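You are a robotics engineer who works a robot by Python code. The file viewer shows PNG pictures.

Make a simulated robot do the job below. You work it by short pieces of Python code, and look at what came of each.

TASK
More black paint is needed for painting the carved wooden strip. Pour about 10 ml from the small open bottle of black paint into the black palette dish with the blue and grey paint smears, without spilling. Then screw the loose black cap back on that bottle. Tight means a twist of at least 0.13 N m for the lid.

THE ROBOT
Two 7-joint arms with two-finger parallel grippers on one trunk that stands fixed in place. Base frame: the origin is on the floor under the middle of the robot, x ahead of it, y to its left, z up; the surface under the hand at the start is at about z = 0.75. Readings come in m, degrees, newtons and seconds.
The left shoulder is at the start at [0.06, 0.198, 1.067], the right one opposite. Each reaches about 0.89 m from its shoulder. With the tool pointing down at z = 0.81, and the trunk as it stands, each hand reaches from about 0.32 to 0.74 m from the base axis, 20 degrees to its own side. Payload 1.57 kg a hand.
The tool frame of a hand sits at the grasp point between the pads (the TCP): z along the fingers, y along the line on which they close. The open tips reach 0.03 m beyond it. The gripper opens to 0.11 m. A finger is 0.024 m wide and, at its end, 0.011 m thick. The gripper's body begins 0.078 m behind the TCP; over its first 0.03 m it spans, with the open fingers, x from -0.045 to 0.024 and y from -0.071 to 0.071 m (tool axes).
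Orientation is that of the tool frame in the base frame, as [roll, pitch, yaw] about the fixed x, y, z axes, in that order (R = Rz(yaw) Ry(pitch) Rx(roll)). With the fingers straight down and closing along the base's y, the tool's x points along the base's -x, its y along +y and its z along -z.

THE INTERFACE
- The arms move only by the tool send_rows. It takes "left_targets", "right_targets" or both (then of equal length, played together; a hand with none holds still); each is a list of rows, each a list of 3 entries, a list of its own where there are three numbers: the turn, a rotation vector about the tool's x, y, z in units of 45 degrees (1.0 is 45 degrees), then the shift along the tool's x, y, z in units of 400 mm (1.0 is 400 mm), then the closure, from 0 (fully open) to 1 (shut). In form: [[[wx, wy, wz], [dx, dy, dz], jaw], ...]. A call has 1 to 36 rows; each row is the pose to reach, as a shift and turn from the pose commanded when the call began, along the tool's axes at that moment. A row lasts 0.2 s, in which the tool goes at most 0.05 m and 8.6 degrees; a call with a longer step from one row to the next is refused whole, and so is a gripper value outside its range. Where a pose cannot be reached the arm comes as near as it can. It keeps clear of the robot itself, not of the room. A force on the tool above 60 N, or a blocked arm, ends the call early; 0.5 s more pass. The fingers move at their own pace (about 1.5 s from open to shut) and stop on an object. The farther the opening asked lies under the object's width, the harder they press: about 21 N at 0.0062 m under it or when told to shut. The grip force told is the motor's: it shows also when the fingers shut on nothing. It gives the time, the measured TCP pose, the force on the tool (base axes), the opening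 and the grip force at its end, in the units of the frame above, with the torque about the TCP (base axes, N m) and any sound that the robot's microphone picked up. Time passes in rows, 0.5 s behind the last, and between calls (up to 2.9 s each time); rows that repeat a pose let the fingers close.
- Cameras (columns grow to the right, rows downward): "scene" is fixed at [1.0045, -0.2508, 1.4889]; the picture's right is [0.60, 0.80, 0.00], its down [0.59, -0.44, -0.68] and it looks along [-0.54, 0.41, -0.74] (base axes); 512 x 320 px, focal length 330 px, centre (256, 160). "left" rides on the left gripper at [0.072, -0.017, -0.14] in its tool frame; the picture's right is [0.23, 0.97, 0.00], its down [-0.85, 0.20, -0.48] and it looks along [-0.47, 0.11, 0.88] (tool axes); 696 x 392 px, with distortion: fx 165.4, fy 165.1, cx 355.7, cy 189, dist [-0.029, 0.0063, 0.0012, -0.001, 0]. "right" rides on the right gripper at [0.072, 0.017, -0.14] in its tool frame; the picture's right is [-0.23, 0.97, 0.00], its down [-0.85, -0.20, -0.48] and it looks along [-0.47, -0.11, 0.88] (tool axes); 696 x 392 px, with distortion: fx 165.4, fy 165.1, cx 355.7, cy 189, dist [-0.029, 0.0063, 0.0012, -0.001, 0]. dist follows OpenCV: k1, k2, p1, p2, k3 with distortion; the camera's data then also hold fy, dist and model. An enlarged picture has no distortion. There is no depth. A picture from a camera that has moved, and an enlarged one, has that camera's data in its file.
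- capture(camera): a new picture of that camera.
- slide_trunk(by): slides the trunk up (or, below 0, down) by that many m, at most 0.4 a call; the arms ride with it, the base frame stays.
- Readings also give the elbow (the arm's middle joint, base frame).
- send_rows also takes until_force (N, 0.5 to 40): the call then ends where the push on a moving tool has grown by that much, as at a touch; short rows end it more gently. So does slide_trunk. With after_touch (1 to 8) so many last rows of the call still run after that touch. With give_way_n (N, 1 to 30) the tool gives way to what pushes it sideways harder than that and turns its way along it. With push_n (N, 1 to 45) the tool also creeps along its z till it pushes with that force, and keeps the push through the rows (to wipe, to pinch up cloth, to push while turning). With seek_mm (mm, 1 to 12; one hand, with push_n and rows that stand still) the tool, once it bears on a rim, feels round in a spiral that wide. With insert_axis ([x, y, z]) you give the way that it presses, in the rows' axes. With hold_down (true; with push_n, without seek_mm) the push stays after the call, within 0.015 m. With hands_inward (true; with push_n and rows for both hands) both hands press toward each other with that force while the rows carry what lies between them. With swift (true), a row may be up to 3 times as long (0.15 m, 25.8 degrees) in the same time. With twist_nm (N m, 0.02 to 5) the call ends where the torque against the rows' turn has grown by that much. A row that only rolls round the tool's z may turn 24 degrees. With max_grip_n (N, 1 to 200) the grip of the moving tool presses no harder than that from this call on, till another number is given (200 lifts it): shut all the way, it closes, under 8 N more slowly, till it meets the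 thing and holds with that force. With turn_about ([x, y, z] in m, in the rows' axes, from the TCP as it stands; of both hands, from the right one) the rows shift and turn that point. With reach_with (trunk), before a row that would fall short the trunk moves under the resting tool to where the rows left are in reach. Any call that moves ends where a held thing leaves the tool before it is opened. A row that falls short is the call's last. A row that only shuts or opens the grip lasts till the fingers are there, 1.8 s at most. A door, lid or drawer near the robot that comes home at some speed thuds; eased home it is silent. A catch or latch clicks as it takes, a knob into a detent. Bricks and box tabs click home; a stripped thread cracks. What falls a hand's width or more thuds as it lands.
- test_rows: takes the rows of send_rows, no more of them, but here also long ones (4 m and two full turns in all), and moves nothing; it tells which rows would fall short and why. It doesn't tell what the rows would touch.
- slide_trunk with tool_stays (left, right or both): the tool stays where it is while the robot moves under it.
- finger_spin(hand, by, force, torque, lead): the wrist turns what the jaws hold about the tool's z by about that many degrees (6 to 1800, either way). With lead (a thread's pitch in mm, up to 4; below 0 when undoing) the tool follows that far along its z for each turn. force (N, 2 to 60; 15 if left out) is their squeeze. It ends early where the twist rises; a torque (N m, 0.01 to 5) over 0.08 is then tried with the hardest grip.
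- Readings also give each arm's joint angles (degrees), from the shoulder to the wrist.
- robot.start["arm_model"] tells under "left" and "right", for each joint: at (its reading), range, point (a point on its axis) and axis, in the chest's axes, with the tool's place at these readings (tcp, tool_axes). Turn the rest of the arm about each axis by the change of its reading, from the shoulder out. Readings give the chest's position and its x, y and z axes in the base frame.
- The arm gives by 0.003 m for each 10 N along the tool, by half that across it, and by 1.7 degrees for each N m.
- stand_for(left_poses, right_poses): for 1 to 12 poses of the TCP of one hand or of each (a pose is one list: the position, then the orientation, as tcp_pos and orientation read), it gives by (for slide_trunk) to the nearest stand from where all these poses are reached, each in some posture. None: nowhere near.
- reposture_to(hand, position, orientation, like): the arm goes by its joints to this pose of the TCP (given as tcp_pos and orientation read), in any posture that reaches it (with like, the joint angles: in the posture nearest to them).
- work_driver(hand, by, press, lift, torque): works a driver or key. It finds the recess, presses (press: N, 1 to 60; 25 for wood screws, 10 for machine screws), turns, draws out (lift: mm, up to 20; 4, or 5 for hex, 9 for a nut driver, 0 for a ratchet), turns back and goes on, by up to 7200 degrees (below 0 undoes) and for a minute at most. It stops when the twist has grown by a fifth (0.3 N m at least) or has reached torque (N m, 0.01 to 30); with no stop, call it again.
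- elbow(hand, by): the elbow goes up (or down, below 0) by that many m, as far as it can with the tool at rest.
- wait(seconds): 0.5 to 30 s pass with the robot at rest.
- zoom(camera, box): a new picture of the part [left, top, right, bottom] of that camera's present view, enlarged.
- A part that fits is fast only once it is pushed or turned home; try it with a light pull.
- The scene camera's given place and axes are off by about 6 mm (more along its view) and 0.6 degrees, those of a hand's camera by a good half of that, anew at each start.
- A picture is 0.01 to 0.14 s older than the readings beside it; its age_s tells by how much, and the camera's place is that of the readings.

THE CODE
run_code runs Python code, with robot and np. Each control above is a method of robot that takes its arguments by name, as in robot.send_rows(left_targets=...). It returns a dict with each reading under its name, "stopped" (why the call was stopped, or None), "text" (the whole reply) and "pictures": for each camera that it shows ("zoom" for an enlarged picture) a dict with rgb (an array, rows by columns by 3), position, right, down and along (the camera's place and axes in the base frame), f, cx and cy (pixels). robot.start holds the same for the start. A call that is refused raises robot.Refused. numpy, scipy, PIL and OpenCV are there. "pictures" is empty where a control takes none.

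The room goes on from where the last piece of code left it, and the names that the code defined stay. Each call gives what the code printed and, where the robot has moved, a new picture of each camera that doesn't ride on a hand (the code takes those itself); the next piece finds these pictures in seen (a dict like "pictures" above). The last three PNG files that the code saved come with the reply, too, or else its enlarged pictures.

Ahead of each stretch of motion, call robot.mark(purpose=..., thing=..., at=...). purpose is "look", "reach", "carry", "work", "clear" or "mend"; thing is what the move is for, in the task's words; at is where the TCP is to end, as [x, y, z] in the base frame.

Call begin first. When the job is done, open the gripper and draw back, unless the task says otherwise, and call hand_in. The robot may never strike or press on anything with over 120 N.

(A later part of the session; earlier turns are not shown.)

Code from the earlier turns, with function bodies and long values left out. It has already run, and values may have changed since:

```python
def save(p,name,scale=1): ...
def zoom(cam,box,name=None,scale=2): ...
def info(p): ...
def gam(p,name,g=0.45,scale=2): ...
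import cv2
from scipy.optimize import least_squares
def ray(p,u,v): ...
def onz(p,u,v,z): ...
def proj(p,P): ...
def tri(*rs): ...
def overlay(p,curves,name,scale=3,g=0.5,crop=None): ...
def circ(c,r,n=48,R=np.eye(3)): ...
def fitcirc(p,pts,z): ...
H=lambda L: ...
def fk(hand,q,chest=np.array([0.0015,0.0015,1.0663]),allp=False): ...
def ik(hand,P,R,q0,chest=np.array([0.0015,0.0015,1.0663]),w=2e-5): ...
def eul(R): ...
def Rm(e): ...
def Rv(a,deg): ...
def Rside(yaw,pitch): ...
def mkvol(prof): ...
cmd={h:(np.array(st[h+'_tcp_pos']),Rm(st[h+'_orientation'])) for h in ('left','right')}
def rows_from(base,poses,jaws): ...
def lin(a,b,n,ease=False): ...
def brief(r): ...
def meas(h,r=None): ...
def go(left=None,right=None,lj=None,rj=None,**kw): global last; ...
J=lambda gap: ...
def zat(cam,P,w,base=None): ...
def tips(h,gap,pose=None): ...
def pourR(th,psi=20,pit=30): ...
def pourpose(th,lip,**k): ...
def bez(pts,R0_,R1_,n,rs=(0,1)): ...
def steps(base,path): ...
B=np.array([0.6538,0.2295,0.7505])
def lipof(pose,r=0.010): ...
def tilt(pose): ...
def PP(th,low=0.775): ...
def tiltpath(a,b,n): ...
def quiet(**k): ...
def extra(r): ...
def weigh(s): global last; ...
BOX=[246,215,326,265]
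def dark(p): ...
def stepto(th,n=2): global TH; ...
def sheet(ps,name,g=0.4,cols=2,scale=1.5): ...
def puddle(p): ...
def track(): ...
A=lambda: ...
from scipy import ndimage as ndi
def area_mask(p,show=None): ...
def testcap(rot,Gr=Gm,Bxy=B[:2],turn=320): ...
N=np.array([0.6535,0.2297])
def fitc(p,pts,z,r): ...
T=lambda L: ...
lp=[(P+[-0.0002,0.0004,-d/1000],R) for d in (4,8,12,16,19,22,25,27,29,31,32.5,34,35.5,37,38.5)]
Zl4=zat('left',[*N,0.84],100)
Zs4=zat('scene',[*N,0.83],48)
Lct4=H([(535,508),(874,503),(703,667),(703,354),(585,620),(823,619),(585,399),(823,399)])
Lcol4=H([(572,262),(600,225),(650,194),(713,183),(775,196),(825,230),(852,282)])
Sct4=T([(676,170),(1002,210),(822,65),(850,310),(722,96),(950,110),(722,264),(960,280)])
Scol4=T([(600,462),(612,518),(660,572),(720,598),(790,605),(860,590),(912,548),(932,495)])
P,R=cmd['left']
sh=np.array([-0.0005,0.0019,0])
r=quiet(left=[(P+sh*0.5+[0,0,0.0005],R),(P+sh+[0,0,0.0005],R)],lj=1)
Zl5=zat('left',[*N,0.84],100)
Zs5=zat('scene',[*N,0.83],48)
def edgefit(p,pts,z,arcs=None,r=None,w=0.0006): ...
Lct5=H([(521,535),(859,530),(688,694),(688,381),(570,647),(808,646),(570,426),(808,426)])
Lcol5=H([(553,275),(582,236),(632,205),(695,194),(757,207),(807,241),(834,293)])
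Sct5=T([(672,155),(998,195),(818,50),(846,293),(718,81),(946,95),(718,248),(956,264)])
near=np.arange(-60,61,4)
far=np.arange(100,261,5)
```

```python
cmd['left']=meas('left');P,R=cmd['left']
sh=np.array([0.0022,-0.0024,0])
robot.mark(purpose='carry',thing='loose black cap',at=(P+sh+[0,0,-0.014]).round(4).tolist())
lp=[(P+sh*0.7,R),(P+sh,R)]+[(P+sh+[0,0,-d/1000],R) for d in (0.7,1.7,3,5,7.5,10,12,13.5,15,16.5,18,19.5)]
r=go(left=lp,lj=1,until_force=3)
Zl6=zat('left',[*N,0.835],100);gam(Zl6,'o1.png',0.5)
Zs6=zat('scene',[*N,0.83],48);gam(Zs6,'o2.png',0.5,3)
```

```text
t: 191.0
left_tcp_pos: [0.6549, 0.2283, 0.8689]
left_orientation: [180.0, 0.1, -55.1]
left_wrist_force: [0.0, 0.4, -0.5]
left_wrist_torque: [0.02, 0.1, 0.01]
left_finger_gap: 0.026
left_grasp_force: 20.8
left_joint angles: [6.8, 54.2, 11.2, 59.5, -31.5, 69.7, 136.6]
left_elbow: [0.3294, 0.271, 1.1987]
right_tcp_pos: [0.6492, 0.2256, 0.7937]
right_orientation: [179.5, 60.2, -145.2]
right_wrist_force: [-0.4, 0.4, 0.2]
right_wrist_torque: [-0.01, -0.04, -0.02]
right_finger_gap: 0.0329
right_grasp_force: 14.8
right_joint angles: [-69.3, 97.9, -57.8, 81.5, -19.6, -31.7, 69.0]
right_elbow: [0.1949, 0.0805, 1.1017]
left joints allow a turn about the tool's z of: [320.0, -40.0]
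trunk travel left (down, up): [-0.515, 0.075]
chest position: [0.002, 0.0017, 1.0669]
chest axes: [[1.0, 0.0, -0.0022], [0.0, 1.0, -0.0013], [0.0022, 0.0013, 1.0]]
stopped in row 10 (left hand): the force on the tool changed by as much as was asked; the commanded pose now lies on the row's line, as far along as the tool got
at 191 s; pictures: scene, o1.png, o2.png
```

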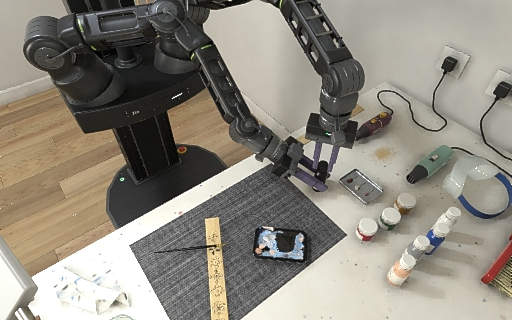

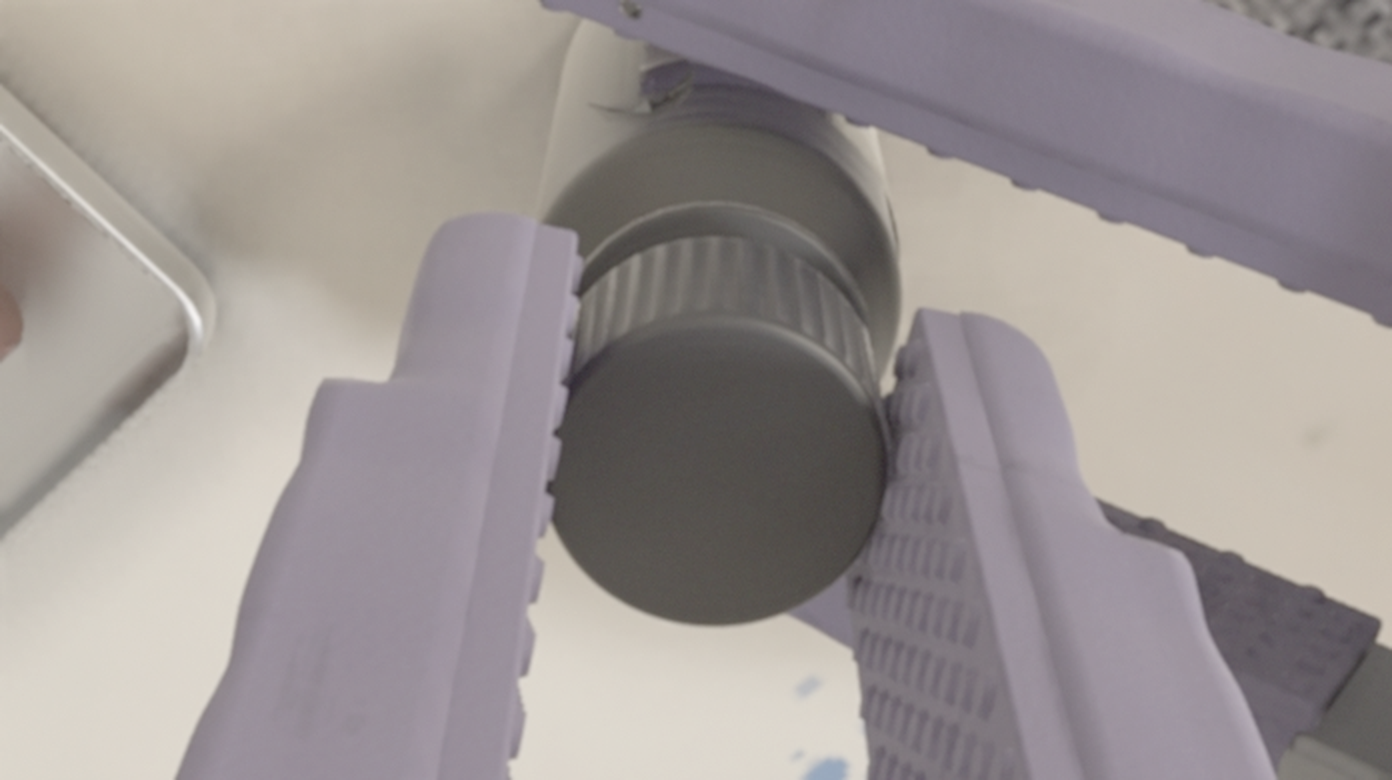

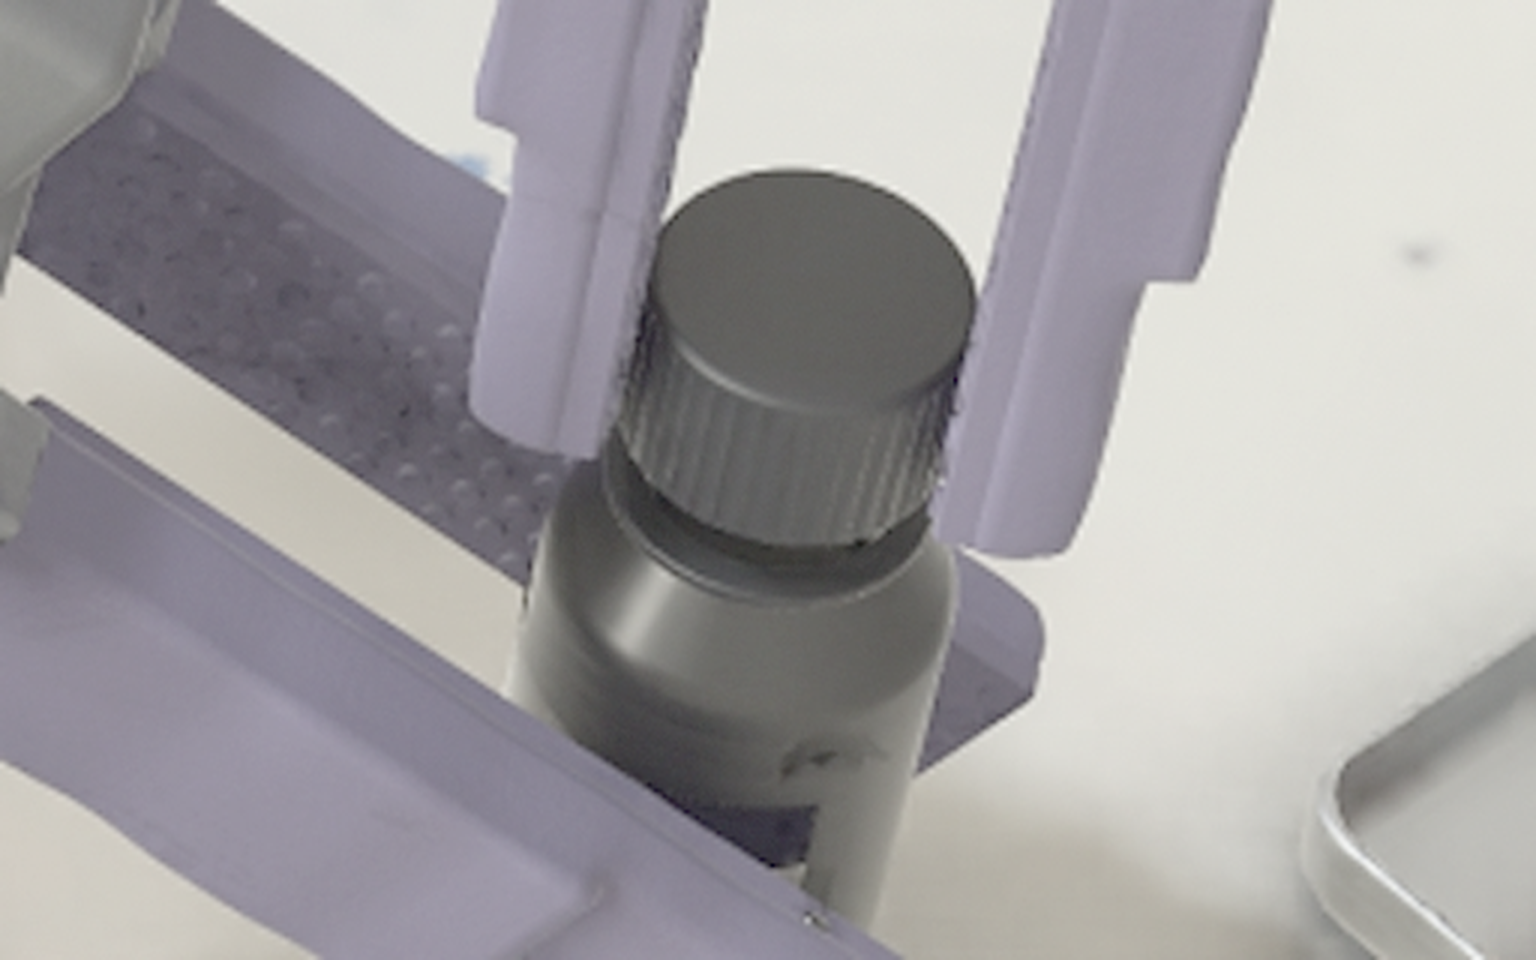

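```python
angs=np.cumsum([6,10]+[12]*23+[8,5])
rows=[[[0,0,a/45],[0,0,0],1] for a in angs]
t=robot.test_rows(left_targets=rows);print(angs[-1],t['text'])
if 'every row is in reach' in t['text']:
    robot.mark(purpose='work',thing='loose black cap',at=[0.654,0.229,0.865])
    r=robot.send_rows(left_targets=rows,push_n=3,twist_nm=0.2);last=r;print(r['text'])
    Zl7=zat('left',[*N,0.835],100);gam(Zl7,'o1.png',0.5)
    Zs7=zat('scene',[*N,0.83],48);gam(Zs7,'o2.png',0.5,3)
    gam(zat('right',B+[0,0,0.04],180),'o3.png',0.5,1)
```

```text
305 every row is in reach
t: 196.5
left_tcp_pos: [0.6544, 0.2296, 0.8665]
left_orientation: [179.7, 0.1, 38.6]
left_wrist_force: [-1.5, 0.2, 1.0]
left_wrist_torque: [0.07, 0.11, -0.24]
left_finger_gap: 0.026
left_grasp_force: 21.3
left_joint angles: [20.6, 59.7, 39.5, 59.6, -55.3, 77.3, -121.1]
left_elbow: [0.3309, 0.3148, 1.1649]
right_tcp_pos: [0.6494, 0.2256, 0.7937]
right_orientation: [179.8, 60.1, -144.9]
right_wrist_force: [0.4, -0.8, 0.6]
right_wrist_torque: [0.02, -0.07, 0.26]
right_finger_gap: 0.0329
right_grasp_force: 14.9
right_joint angles: [-69.3, 97.8, -57.9, 81.5, -19.7, -31.6, 68.9]
right_elbow: [0.1954, 0.077, 1.1011]
left joints allow a turn about the tool's z of: [50.0, -310.0]
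trunk travel left (down, up): [-0.514, 0.076]
chest position: [0.002, 0.0018, 1.0669]
chest axes: [[1.0, 0.0, -0.0022], [0.0, 1.0, -0.0014], [0.0022, 0.0014, 1.0]]
stopped in row 24 (left hand): the torque grew by the amount asked; the commanded pose is now the measured one
at 197 s; pictures: scene, o1.png, o2.png, o3.png
```

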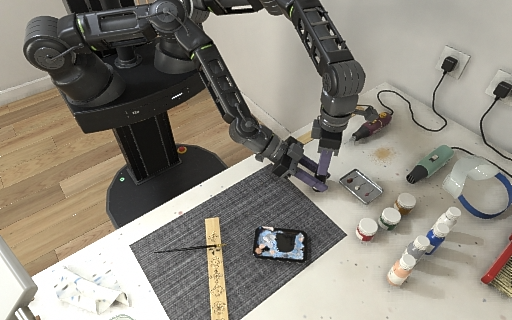

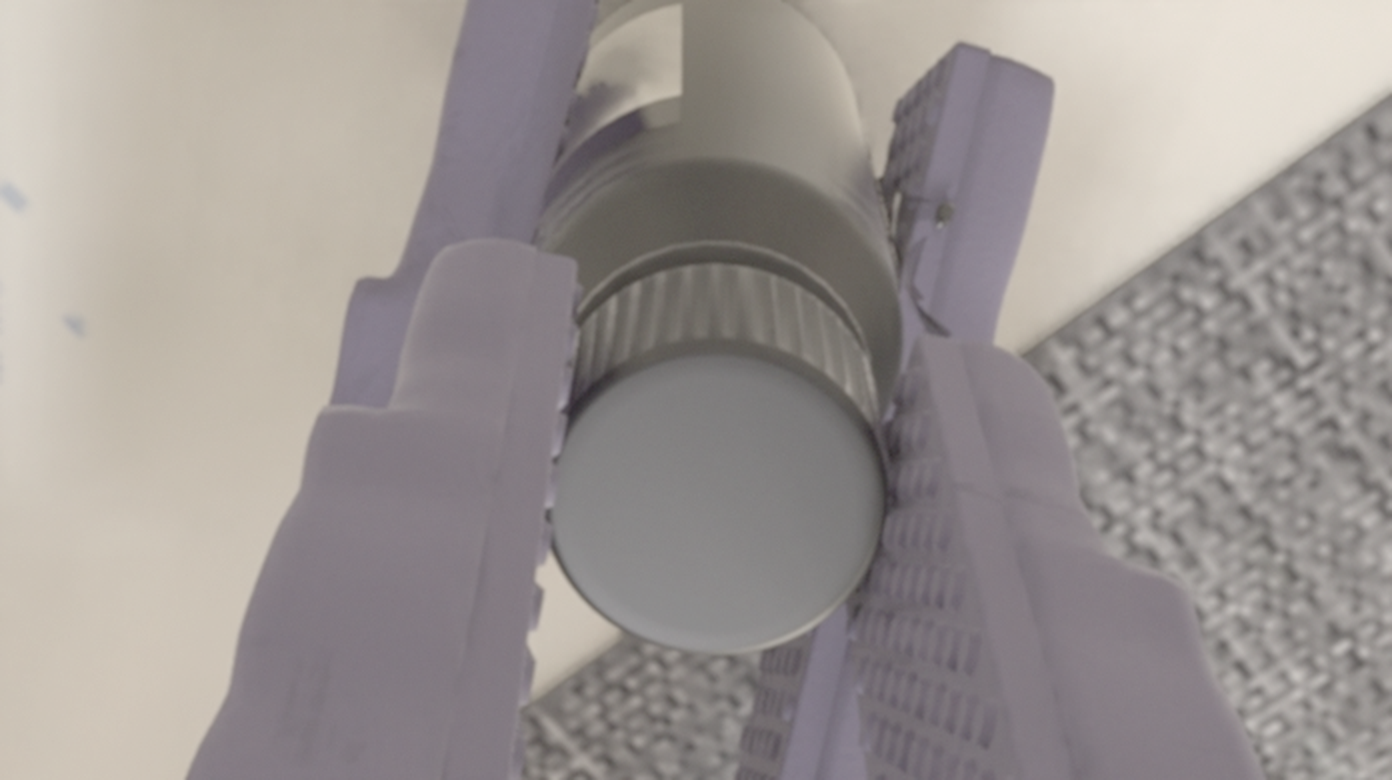

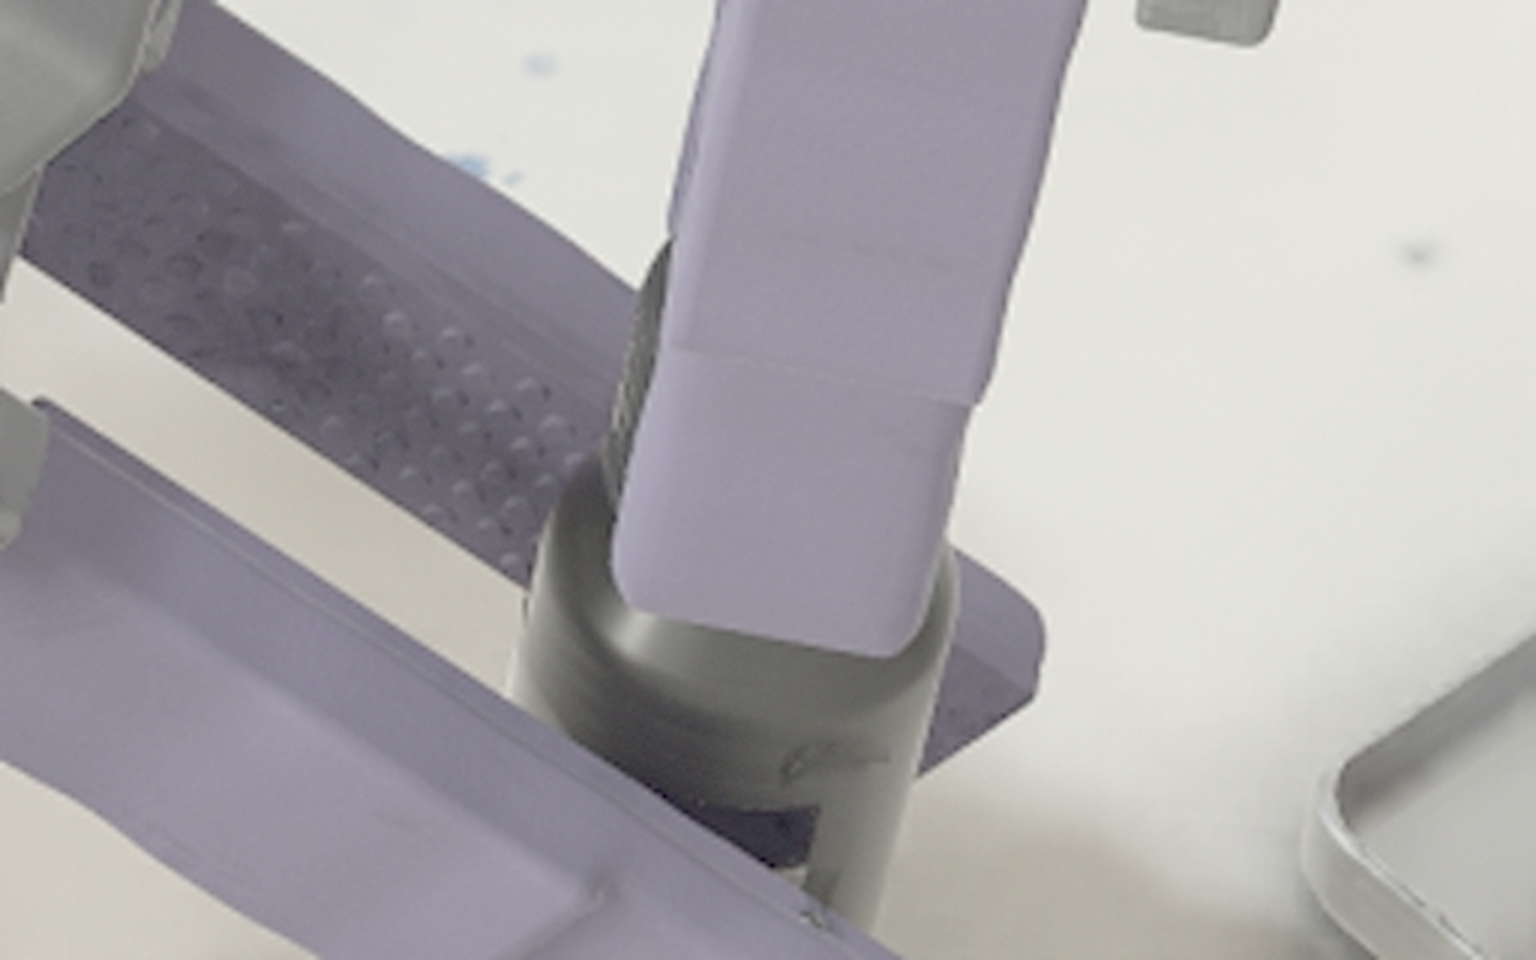

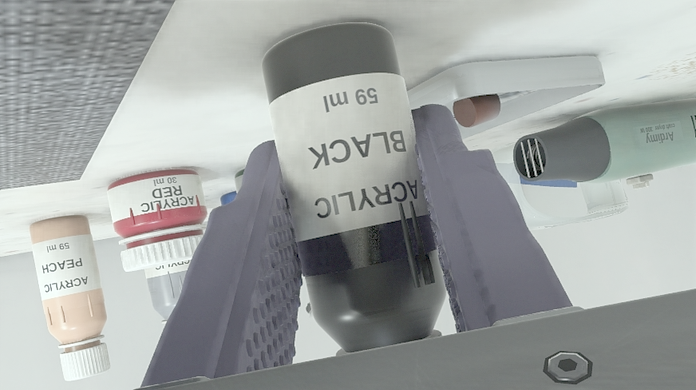

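```python
robot.mark(purpose='work',thing='loose black cap',at=[0.6544,0.2296,0.8665])
r=robot.send_rows(left_targets=[[[0,0,a/45],[0,0,0],1] for a in (1,2,3)]);last=r;print(r['text'])
Zl8=zat('left',[*N,0.835],100);gam(Zl8,'o1.png',0.5)
```

```text
t: 198.2
left_tcp_pos: [0.6543, 0.2293, 0.8665]
left_orientation: [179.8, 0.2, 36.3]
left_wrist_force: [0.8, 0.6, 0.4]
left_wrist_torque: [0.06, -0.02, 0.24]
left_finger_gap: 0.026
left_grasp_force: 20.6
left_joint angles: [18.0, 58.3, 33.9, 59.4, -50.5, 75.5, -125.0]
left_elbow: [0.3293, 0.3095, 1.1725]
right_tcp_pos: [0.6491, 0.2253, 0.7937]
right_orientation: [179.8, 60.2, -145.8]
right_wrist_force: [-2.0, -1.4, 0.3]
right_wrist_torque: [-0.01, -0.09, -0.23]
right_finger_gap: 0.0329
right_grasp_force: 14.1
right_joint angles: [-69.7, 98.1, -57.9, 81.5, -18.8, -30.7, 69.0]
right_elbow: [0.1916, 0.0795, 1.1039]
left joints allow a turn about the tool's z of: [50.0, -330.0]
trunk travel left (down, up): [-0.514, 0.076]
chest position: [0.0021, 0.0018, 1.0675]
chest axes: [[1.0, 0.0, -0.0023], [0.0, 1.0, -0.0014], [0.0023, 0.0014, 1.0]]
at 198 s; pictures: scene, o1.png
```

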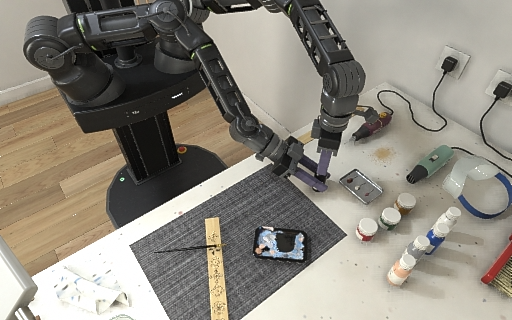

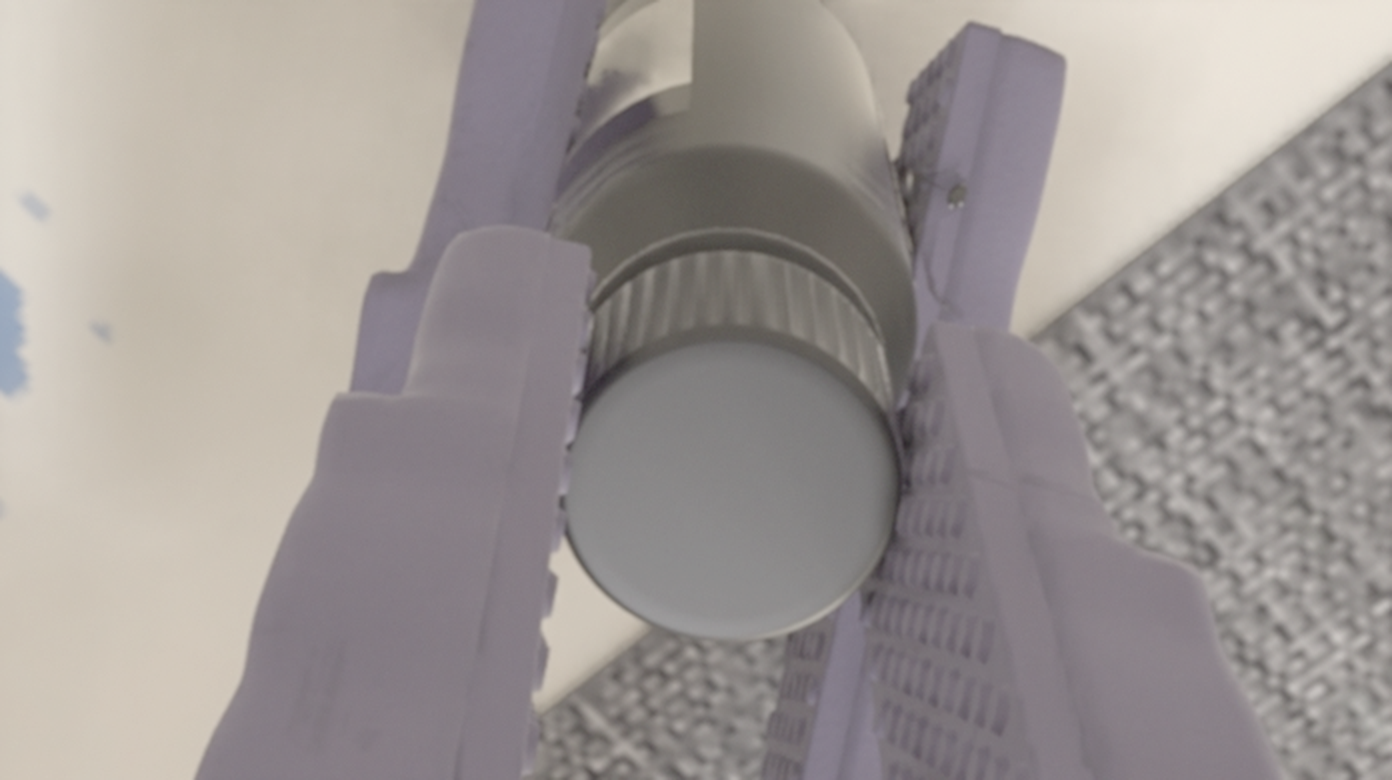

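```python
cmd['left']=meas('left');P,R=cmd['left']
end=np.array([0.53,0.34,0.97])
lp=[(P,R)]+bez([P,P+[0,0,0.065],[0.60,0.28,0.955],end],R,R,11)
lj=[J(0.05)]+[J(0.055),J(0.065),J(0.08),J(0.095)]+[0]*7
t=robot.test_rows(left_targets=rows_from(cmd['left'],lp,lj));print(t['text'],steps(cmd['left'],lp),[p[0] for p in lp[:5]])
if 'every row is in reach' in t['text']:
    robot.mark(purpose='clear',thing='loose black cap',at=end.tolist())
    r=quiet(left=lp,lj=lj);brief(r);print(extra(r))
    Zs9=zat('scene',[*N,0.82],56);gam(Zs9,'o2.png',0.5,3)
```

```text
every row is in reach (np.float64(0.0276), np.float64(0.0)) [array([0.6543, 0.2293, 0.8665]), array([0.654 , 0.2296, 0.8746]), array([0.6519, 0.2315, 0.8886]), array([0.6456, 0.2374, 0.9063]), array([0.6335, 0.2484, 0.9237])]
stopped: None t 202.7
left [0.5302, 0.3391, 0.9699] [179.7, 0.0, 36.3] F [0.5, -0.5, 0.1] T [0.01, -0.03, 0.02] gap 0.1099 grip 0.0 q [31.6, 24.0, 28.4, 88.9, -33.0, 70.7, -137.8]
right [0.649, 0.2258, 0.7937] [179.7, 60.2, -145.6] F [-1.3, 0.7, 0.2] T [0.01, 0.02, -0.02] gap 0.0329 grip 14.2 q [-69.4, 97.9, -57.7, 81.4, -19.3, -31.1, 68.9]
chest [0.0013, 0.0026, 1.0669]
[]
at 203 s; pictures: scene, o2.png
```

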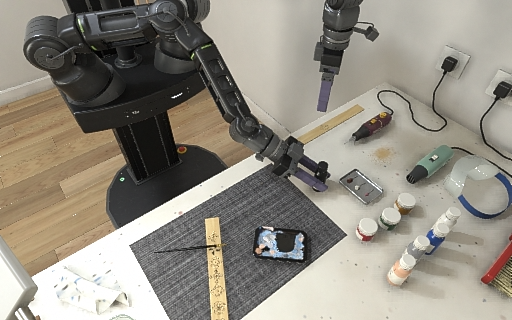

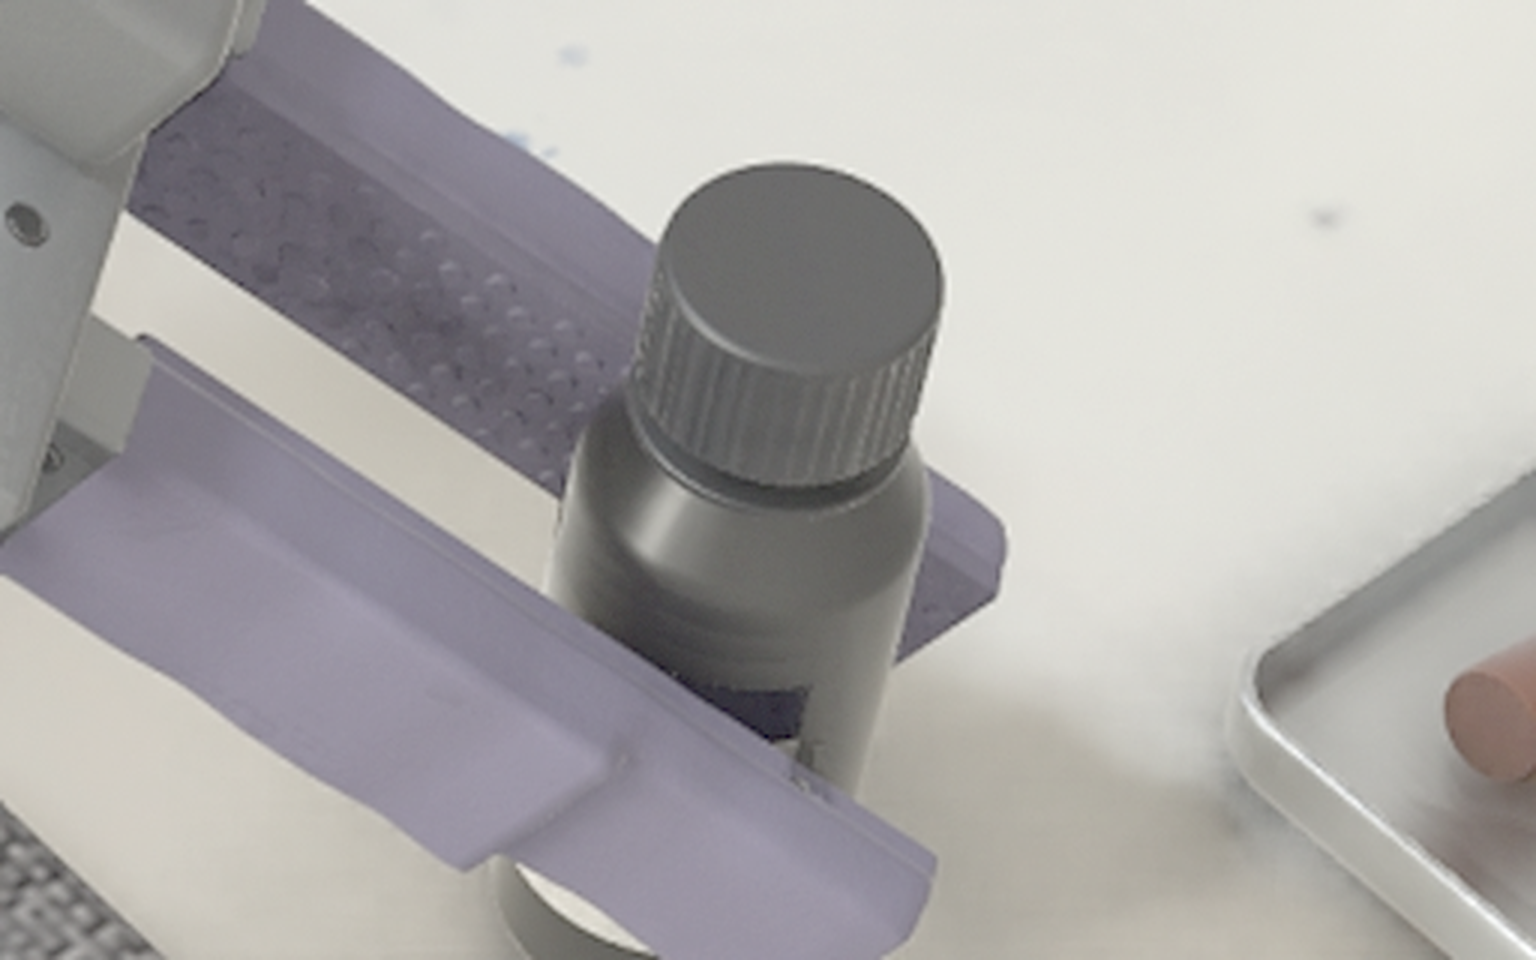

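```python
cmd['right']=meas('right');P,R=cmd['right']
end=P-0.11*R[:,2]+[0,-0.02,0.015]
rp=[(P,R)]+bez([P,P-0.09*R[:,2],end],R,R,9)
rj=[J(0.06)]+[J(0.07),J(0.083),J(0.096)]+[0]*6
t=robot.test_rows(right_targets=rows_from(cmd['right'],rp,rj));print(t['text'],steps(cmd['right'],rp))
if 'every row is in reach' in t['text']:
    robot.mark(purpose='clear',thing='small open bottle of black paint',at=end.round(4).tolist())
    r=quiet(right=rp,rj=rj);brief(r);print(extra(r))
    gam(zoom('scene',[205,150,397,270]),'o1.png',0.7,3)
    gam(zat('right',B+[0,0,0.05],130),'o2.png',0.5)
    p=zoom('scene',BOX);print(area_mask(p)[0]);gam(zat('scene',B+[0,0,0.03],72),'o3.png',0.6)
```

```text
every row is in reach (np.float64(0.0205), np.float64(0.0))
stopped: None t 205.8
left [0.5306, 0.339, 0.9696] [179.8, 0.1, 36.3] F [0.0, 0.0, 0.6] T [-0.01, 0.03, 0.01] gap 0.1099 grip 0.1 q [31.5, 24.3, 28.3, 88.7, -33.1, 70.8, -137.7]
right [0.57, 0.1518, 0.864] [179.6, 60.2, -145.7] F [-0.3, 0.0, 0.3] T [0.0, -0.04, 0.01] gap 0.1098 grip 0.1 q [-83.6, 85.3, -61.1, 113.3, -21.2, -44.7, 66.5]
chest [0.0012, 0.0024, 1.0688]
[]
2219.6483108775046
at 206 s; pictures: scene, o1.png, o2.png, o3.png
```

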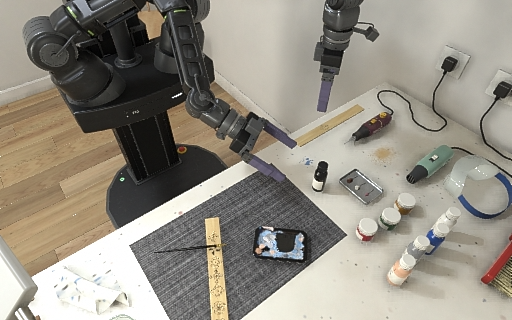

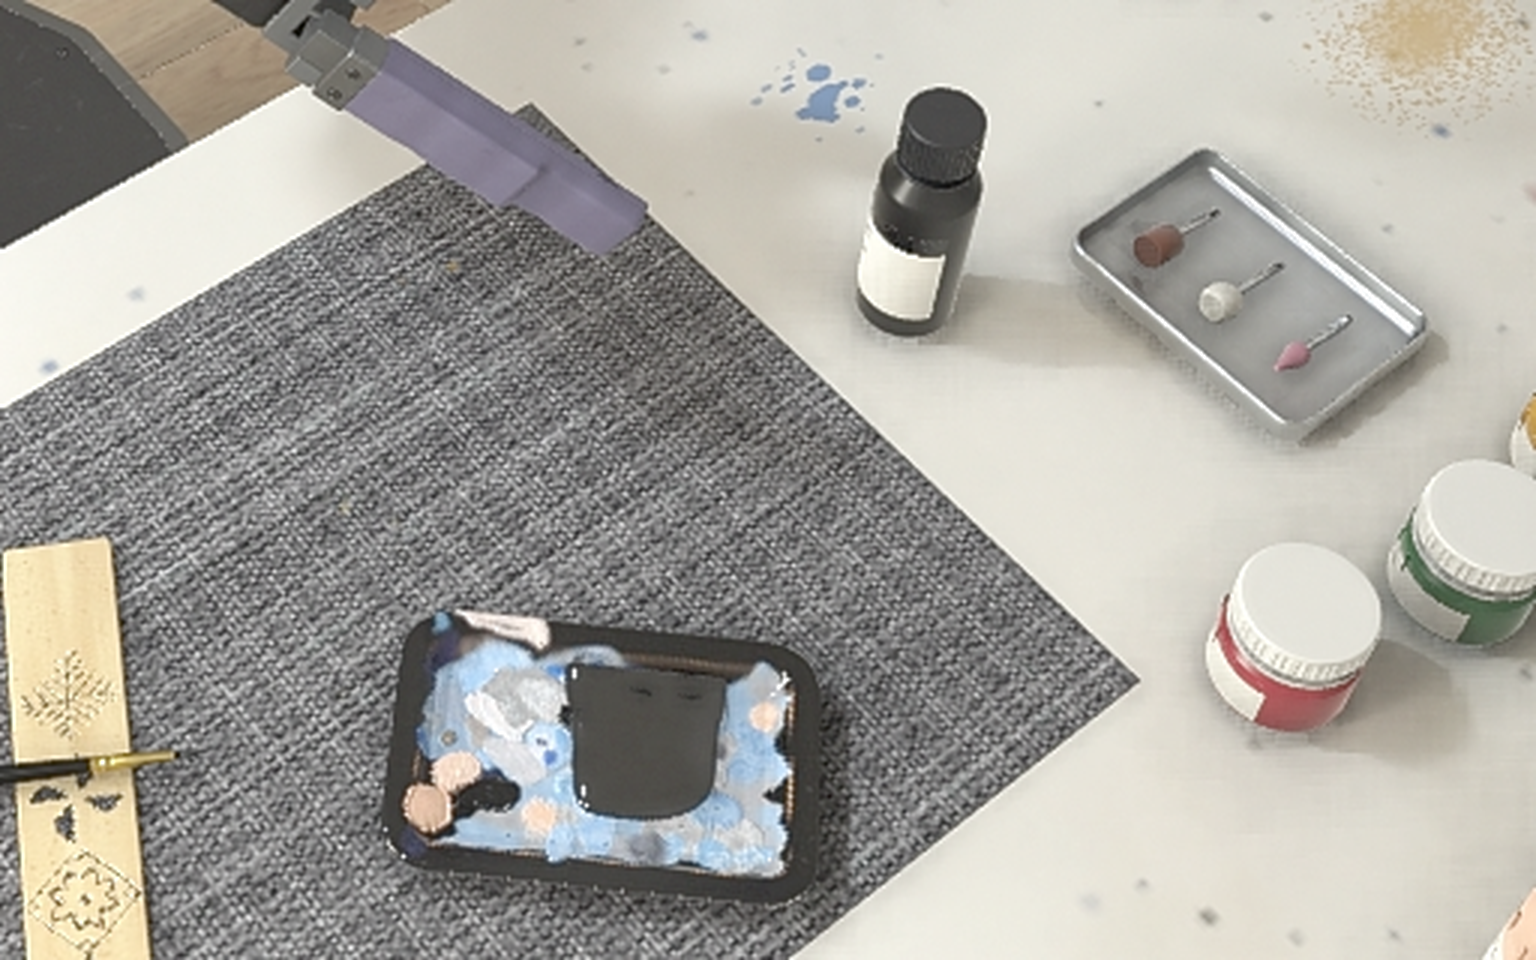

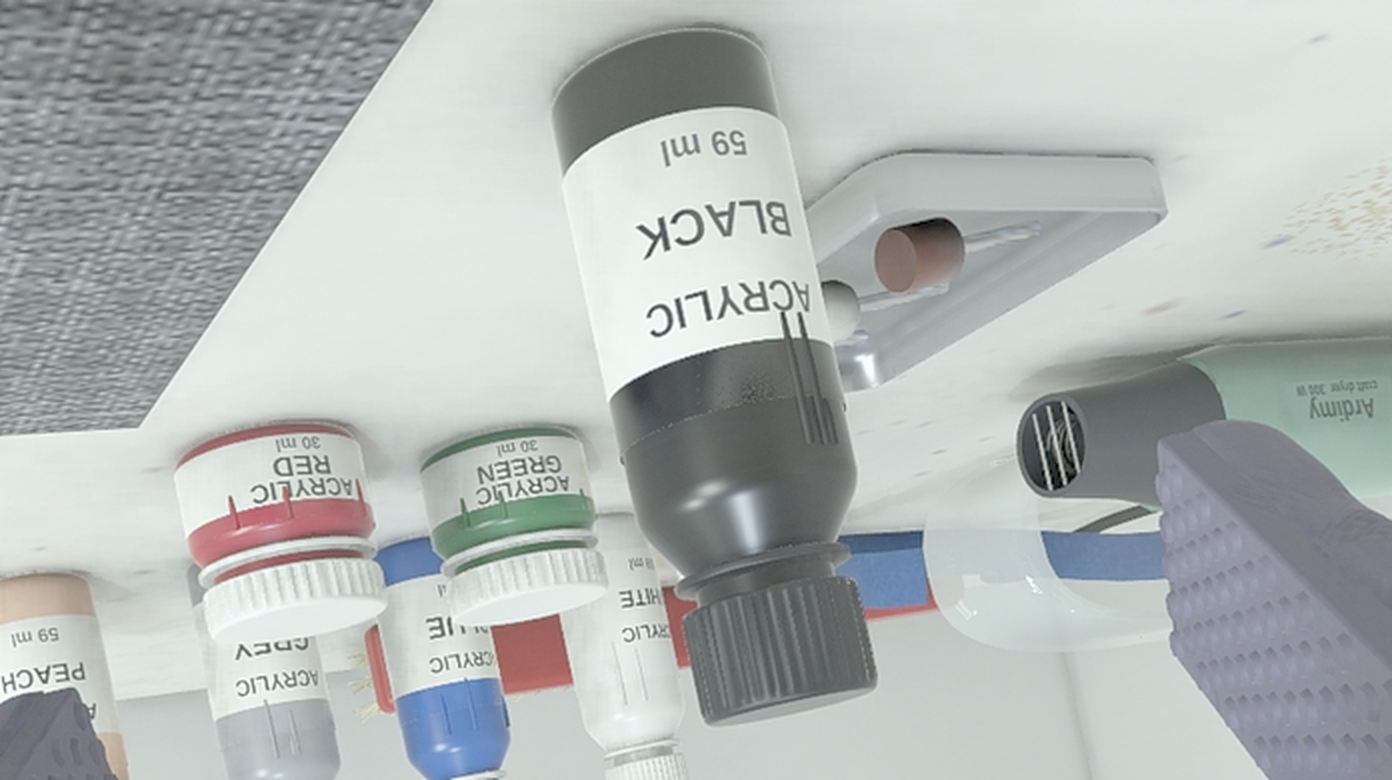

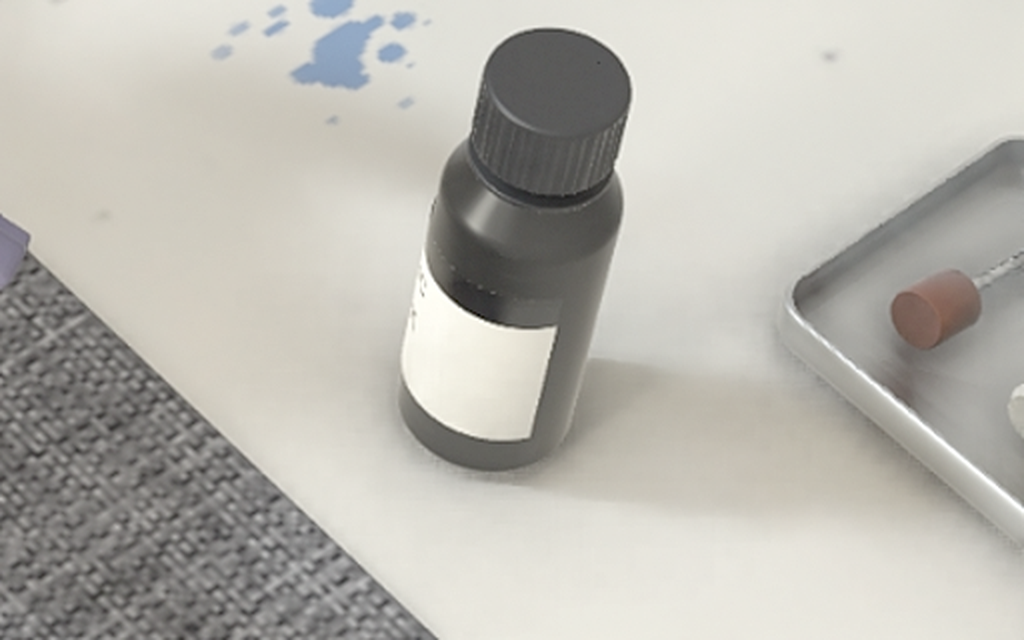

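```python
gam(zat('right',B+[0,0,0.092],80),'o2.png',0.7)
```

```text
at 206 s; pictures: o2.png
```

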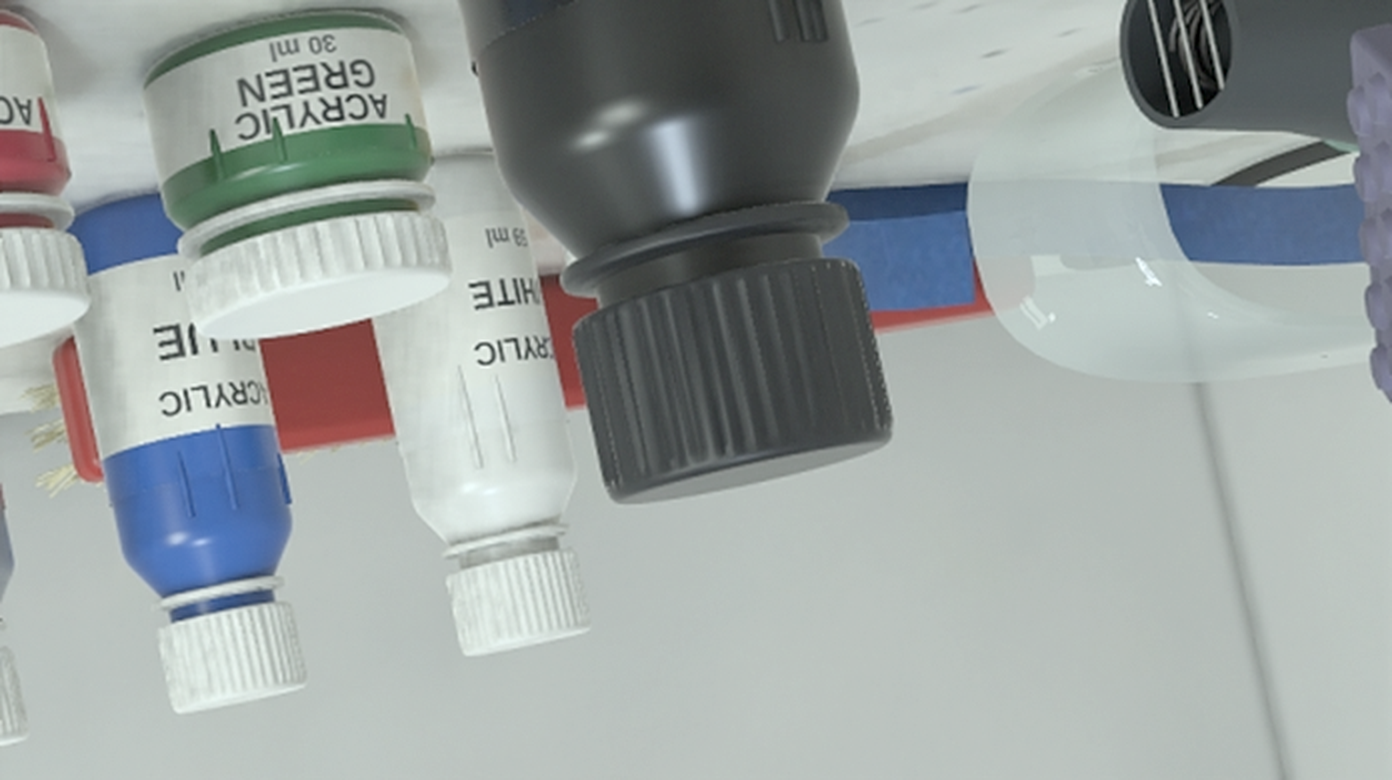

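Request:
hand_in()

```text
Handed in.
```

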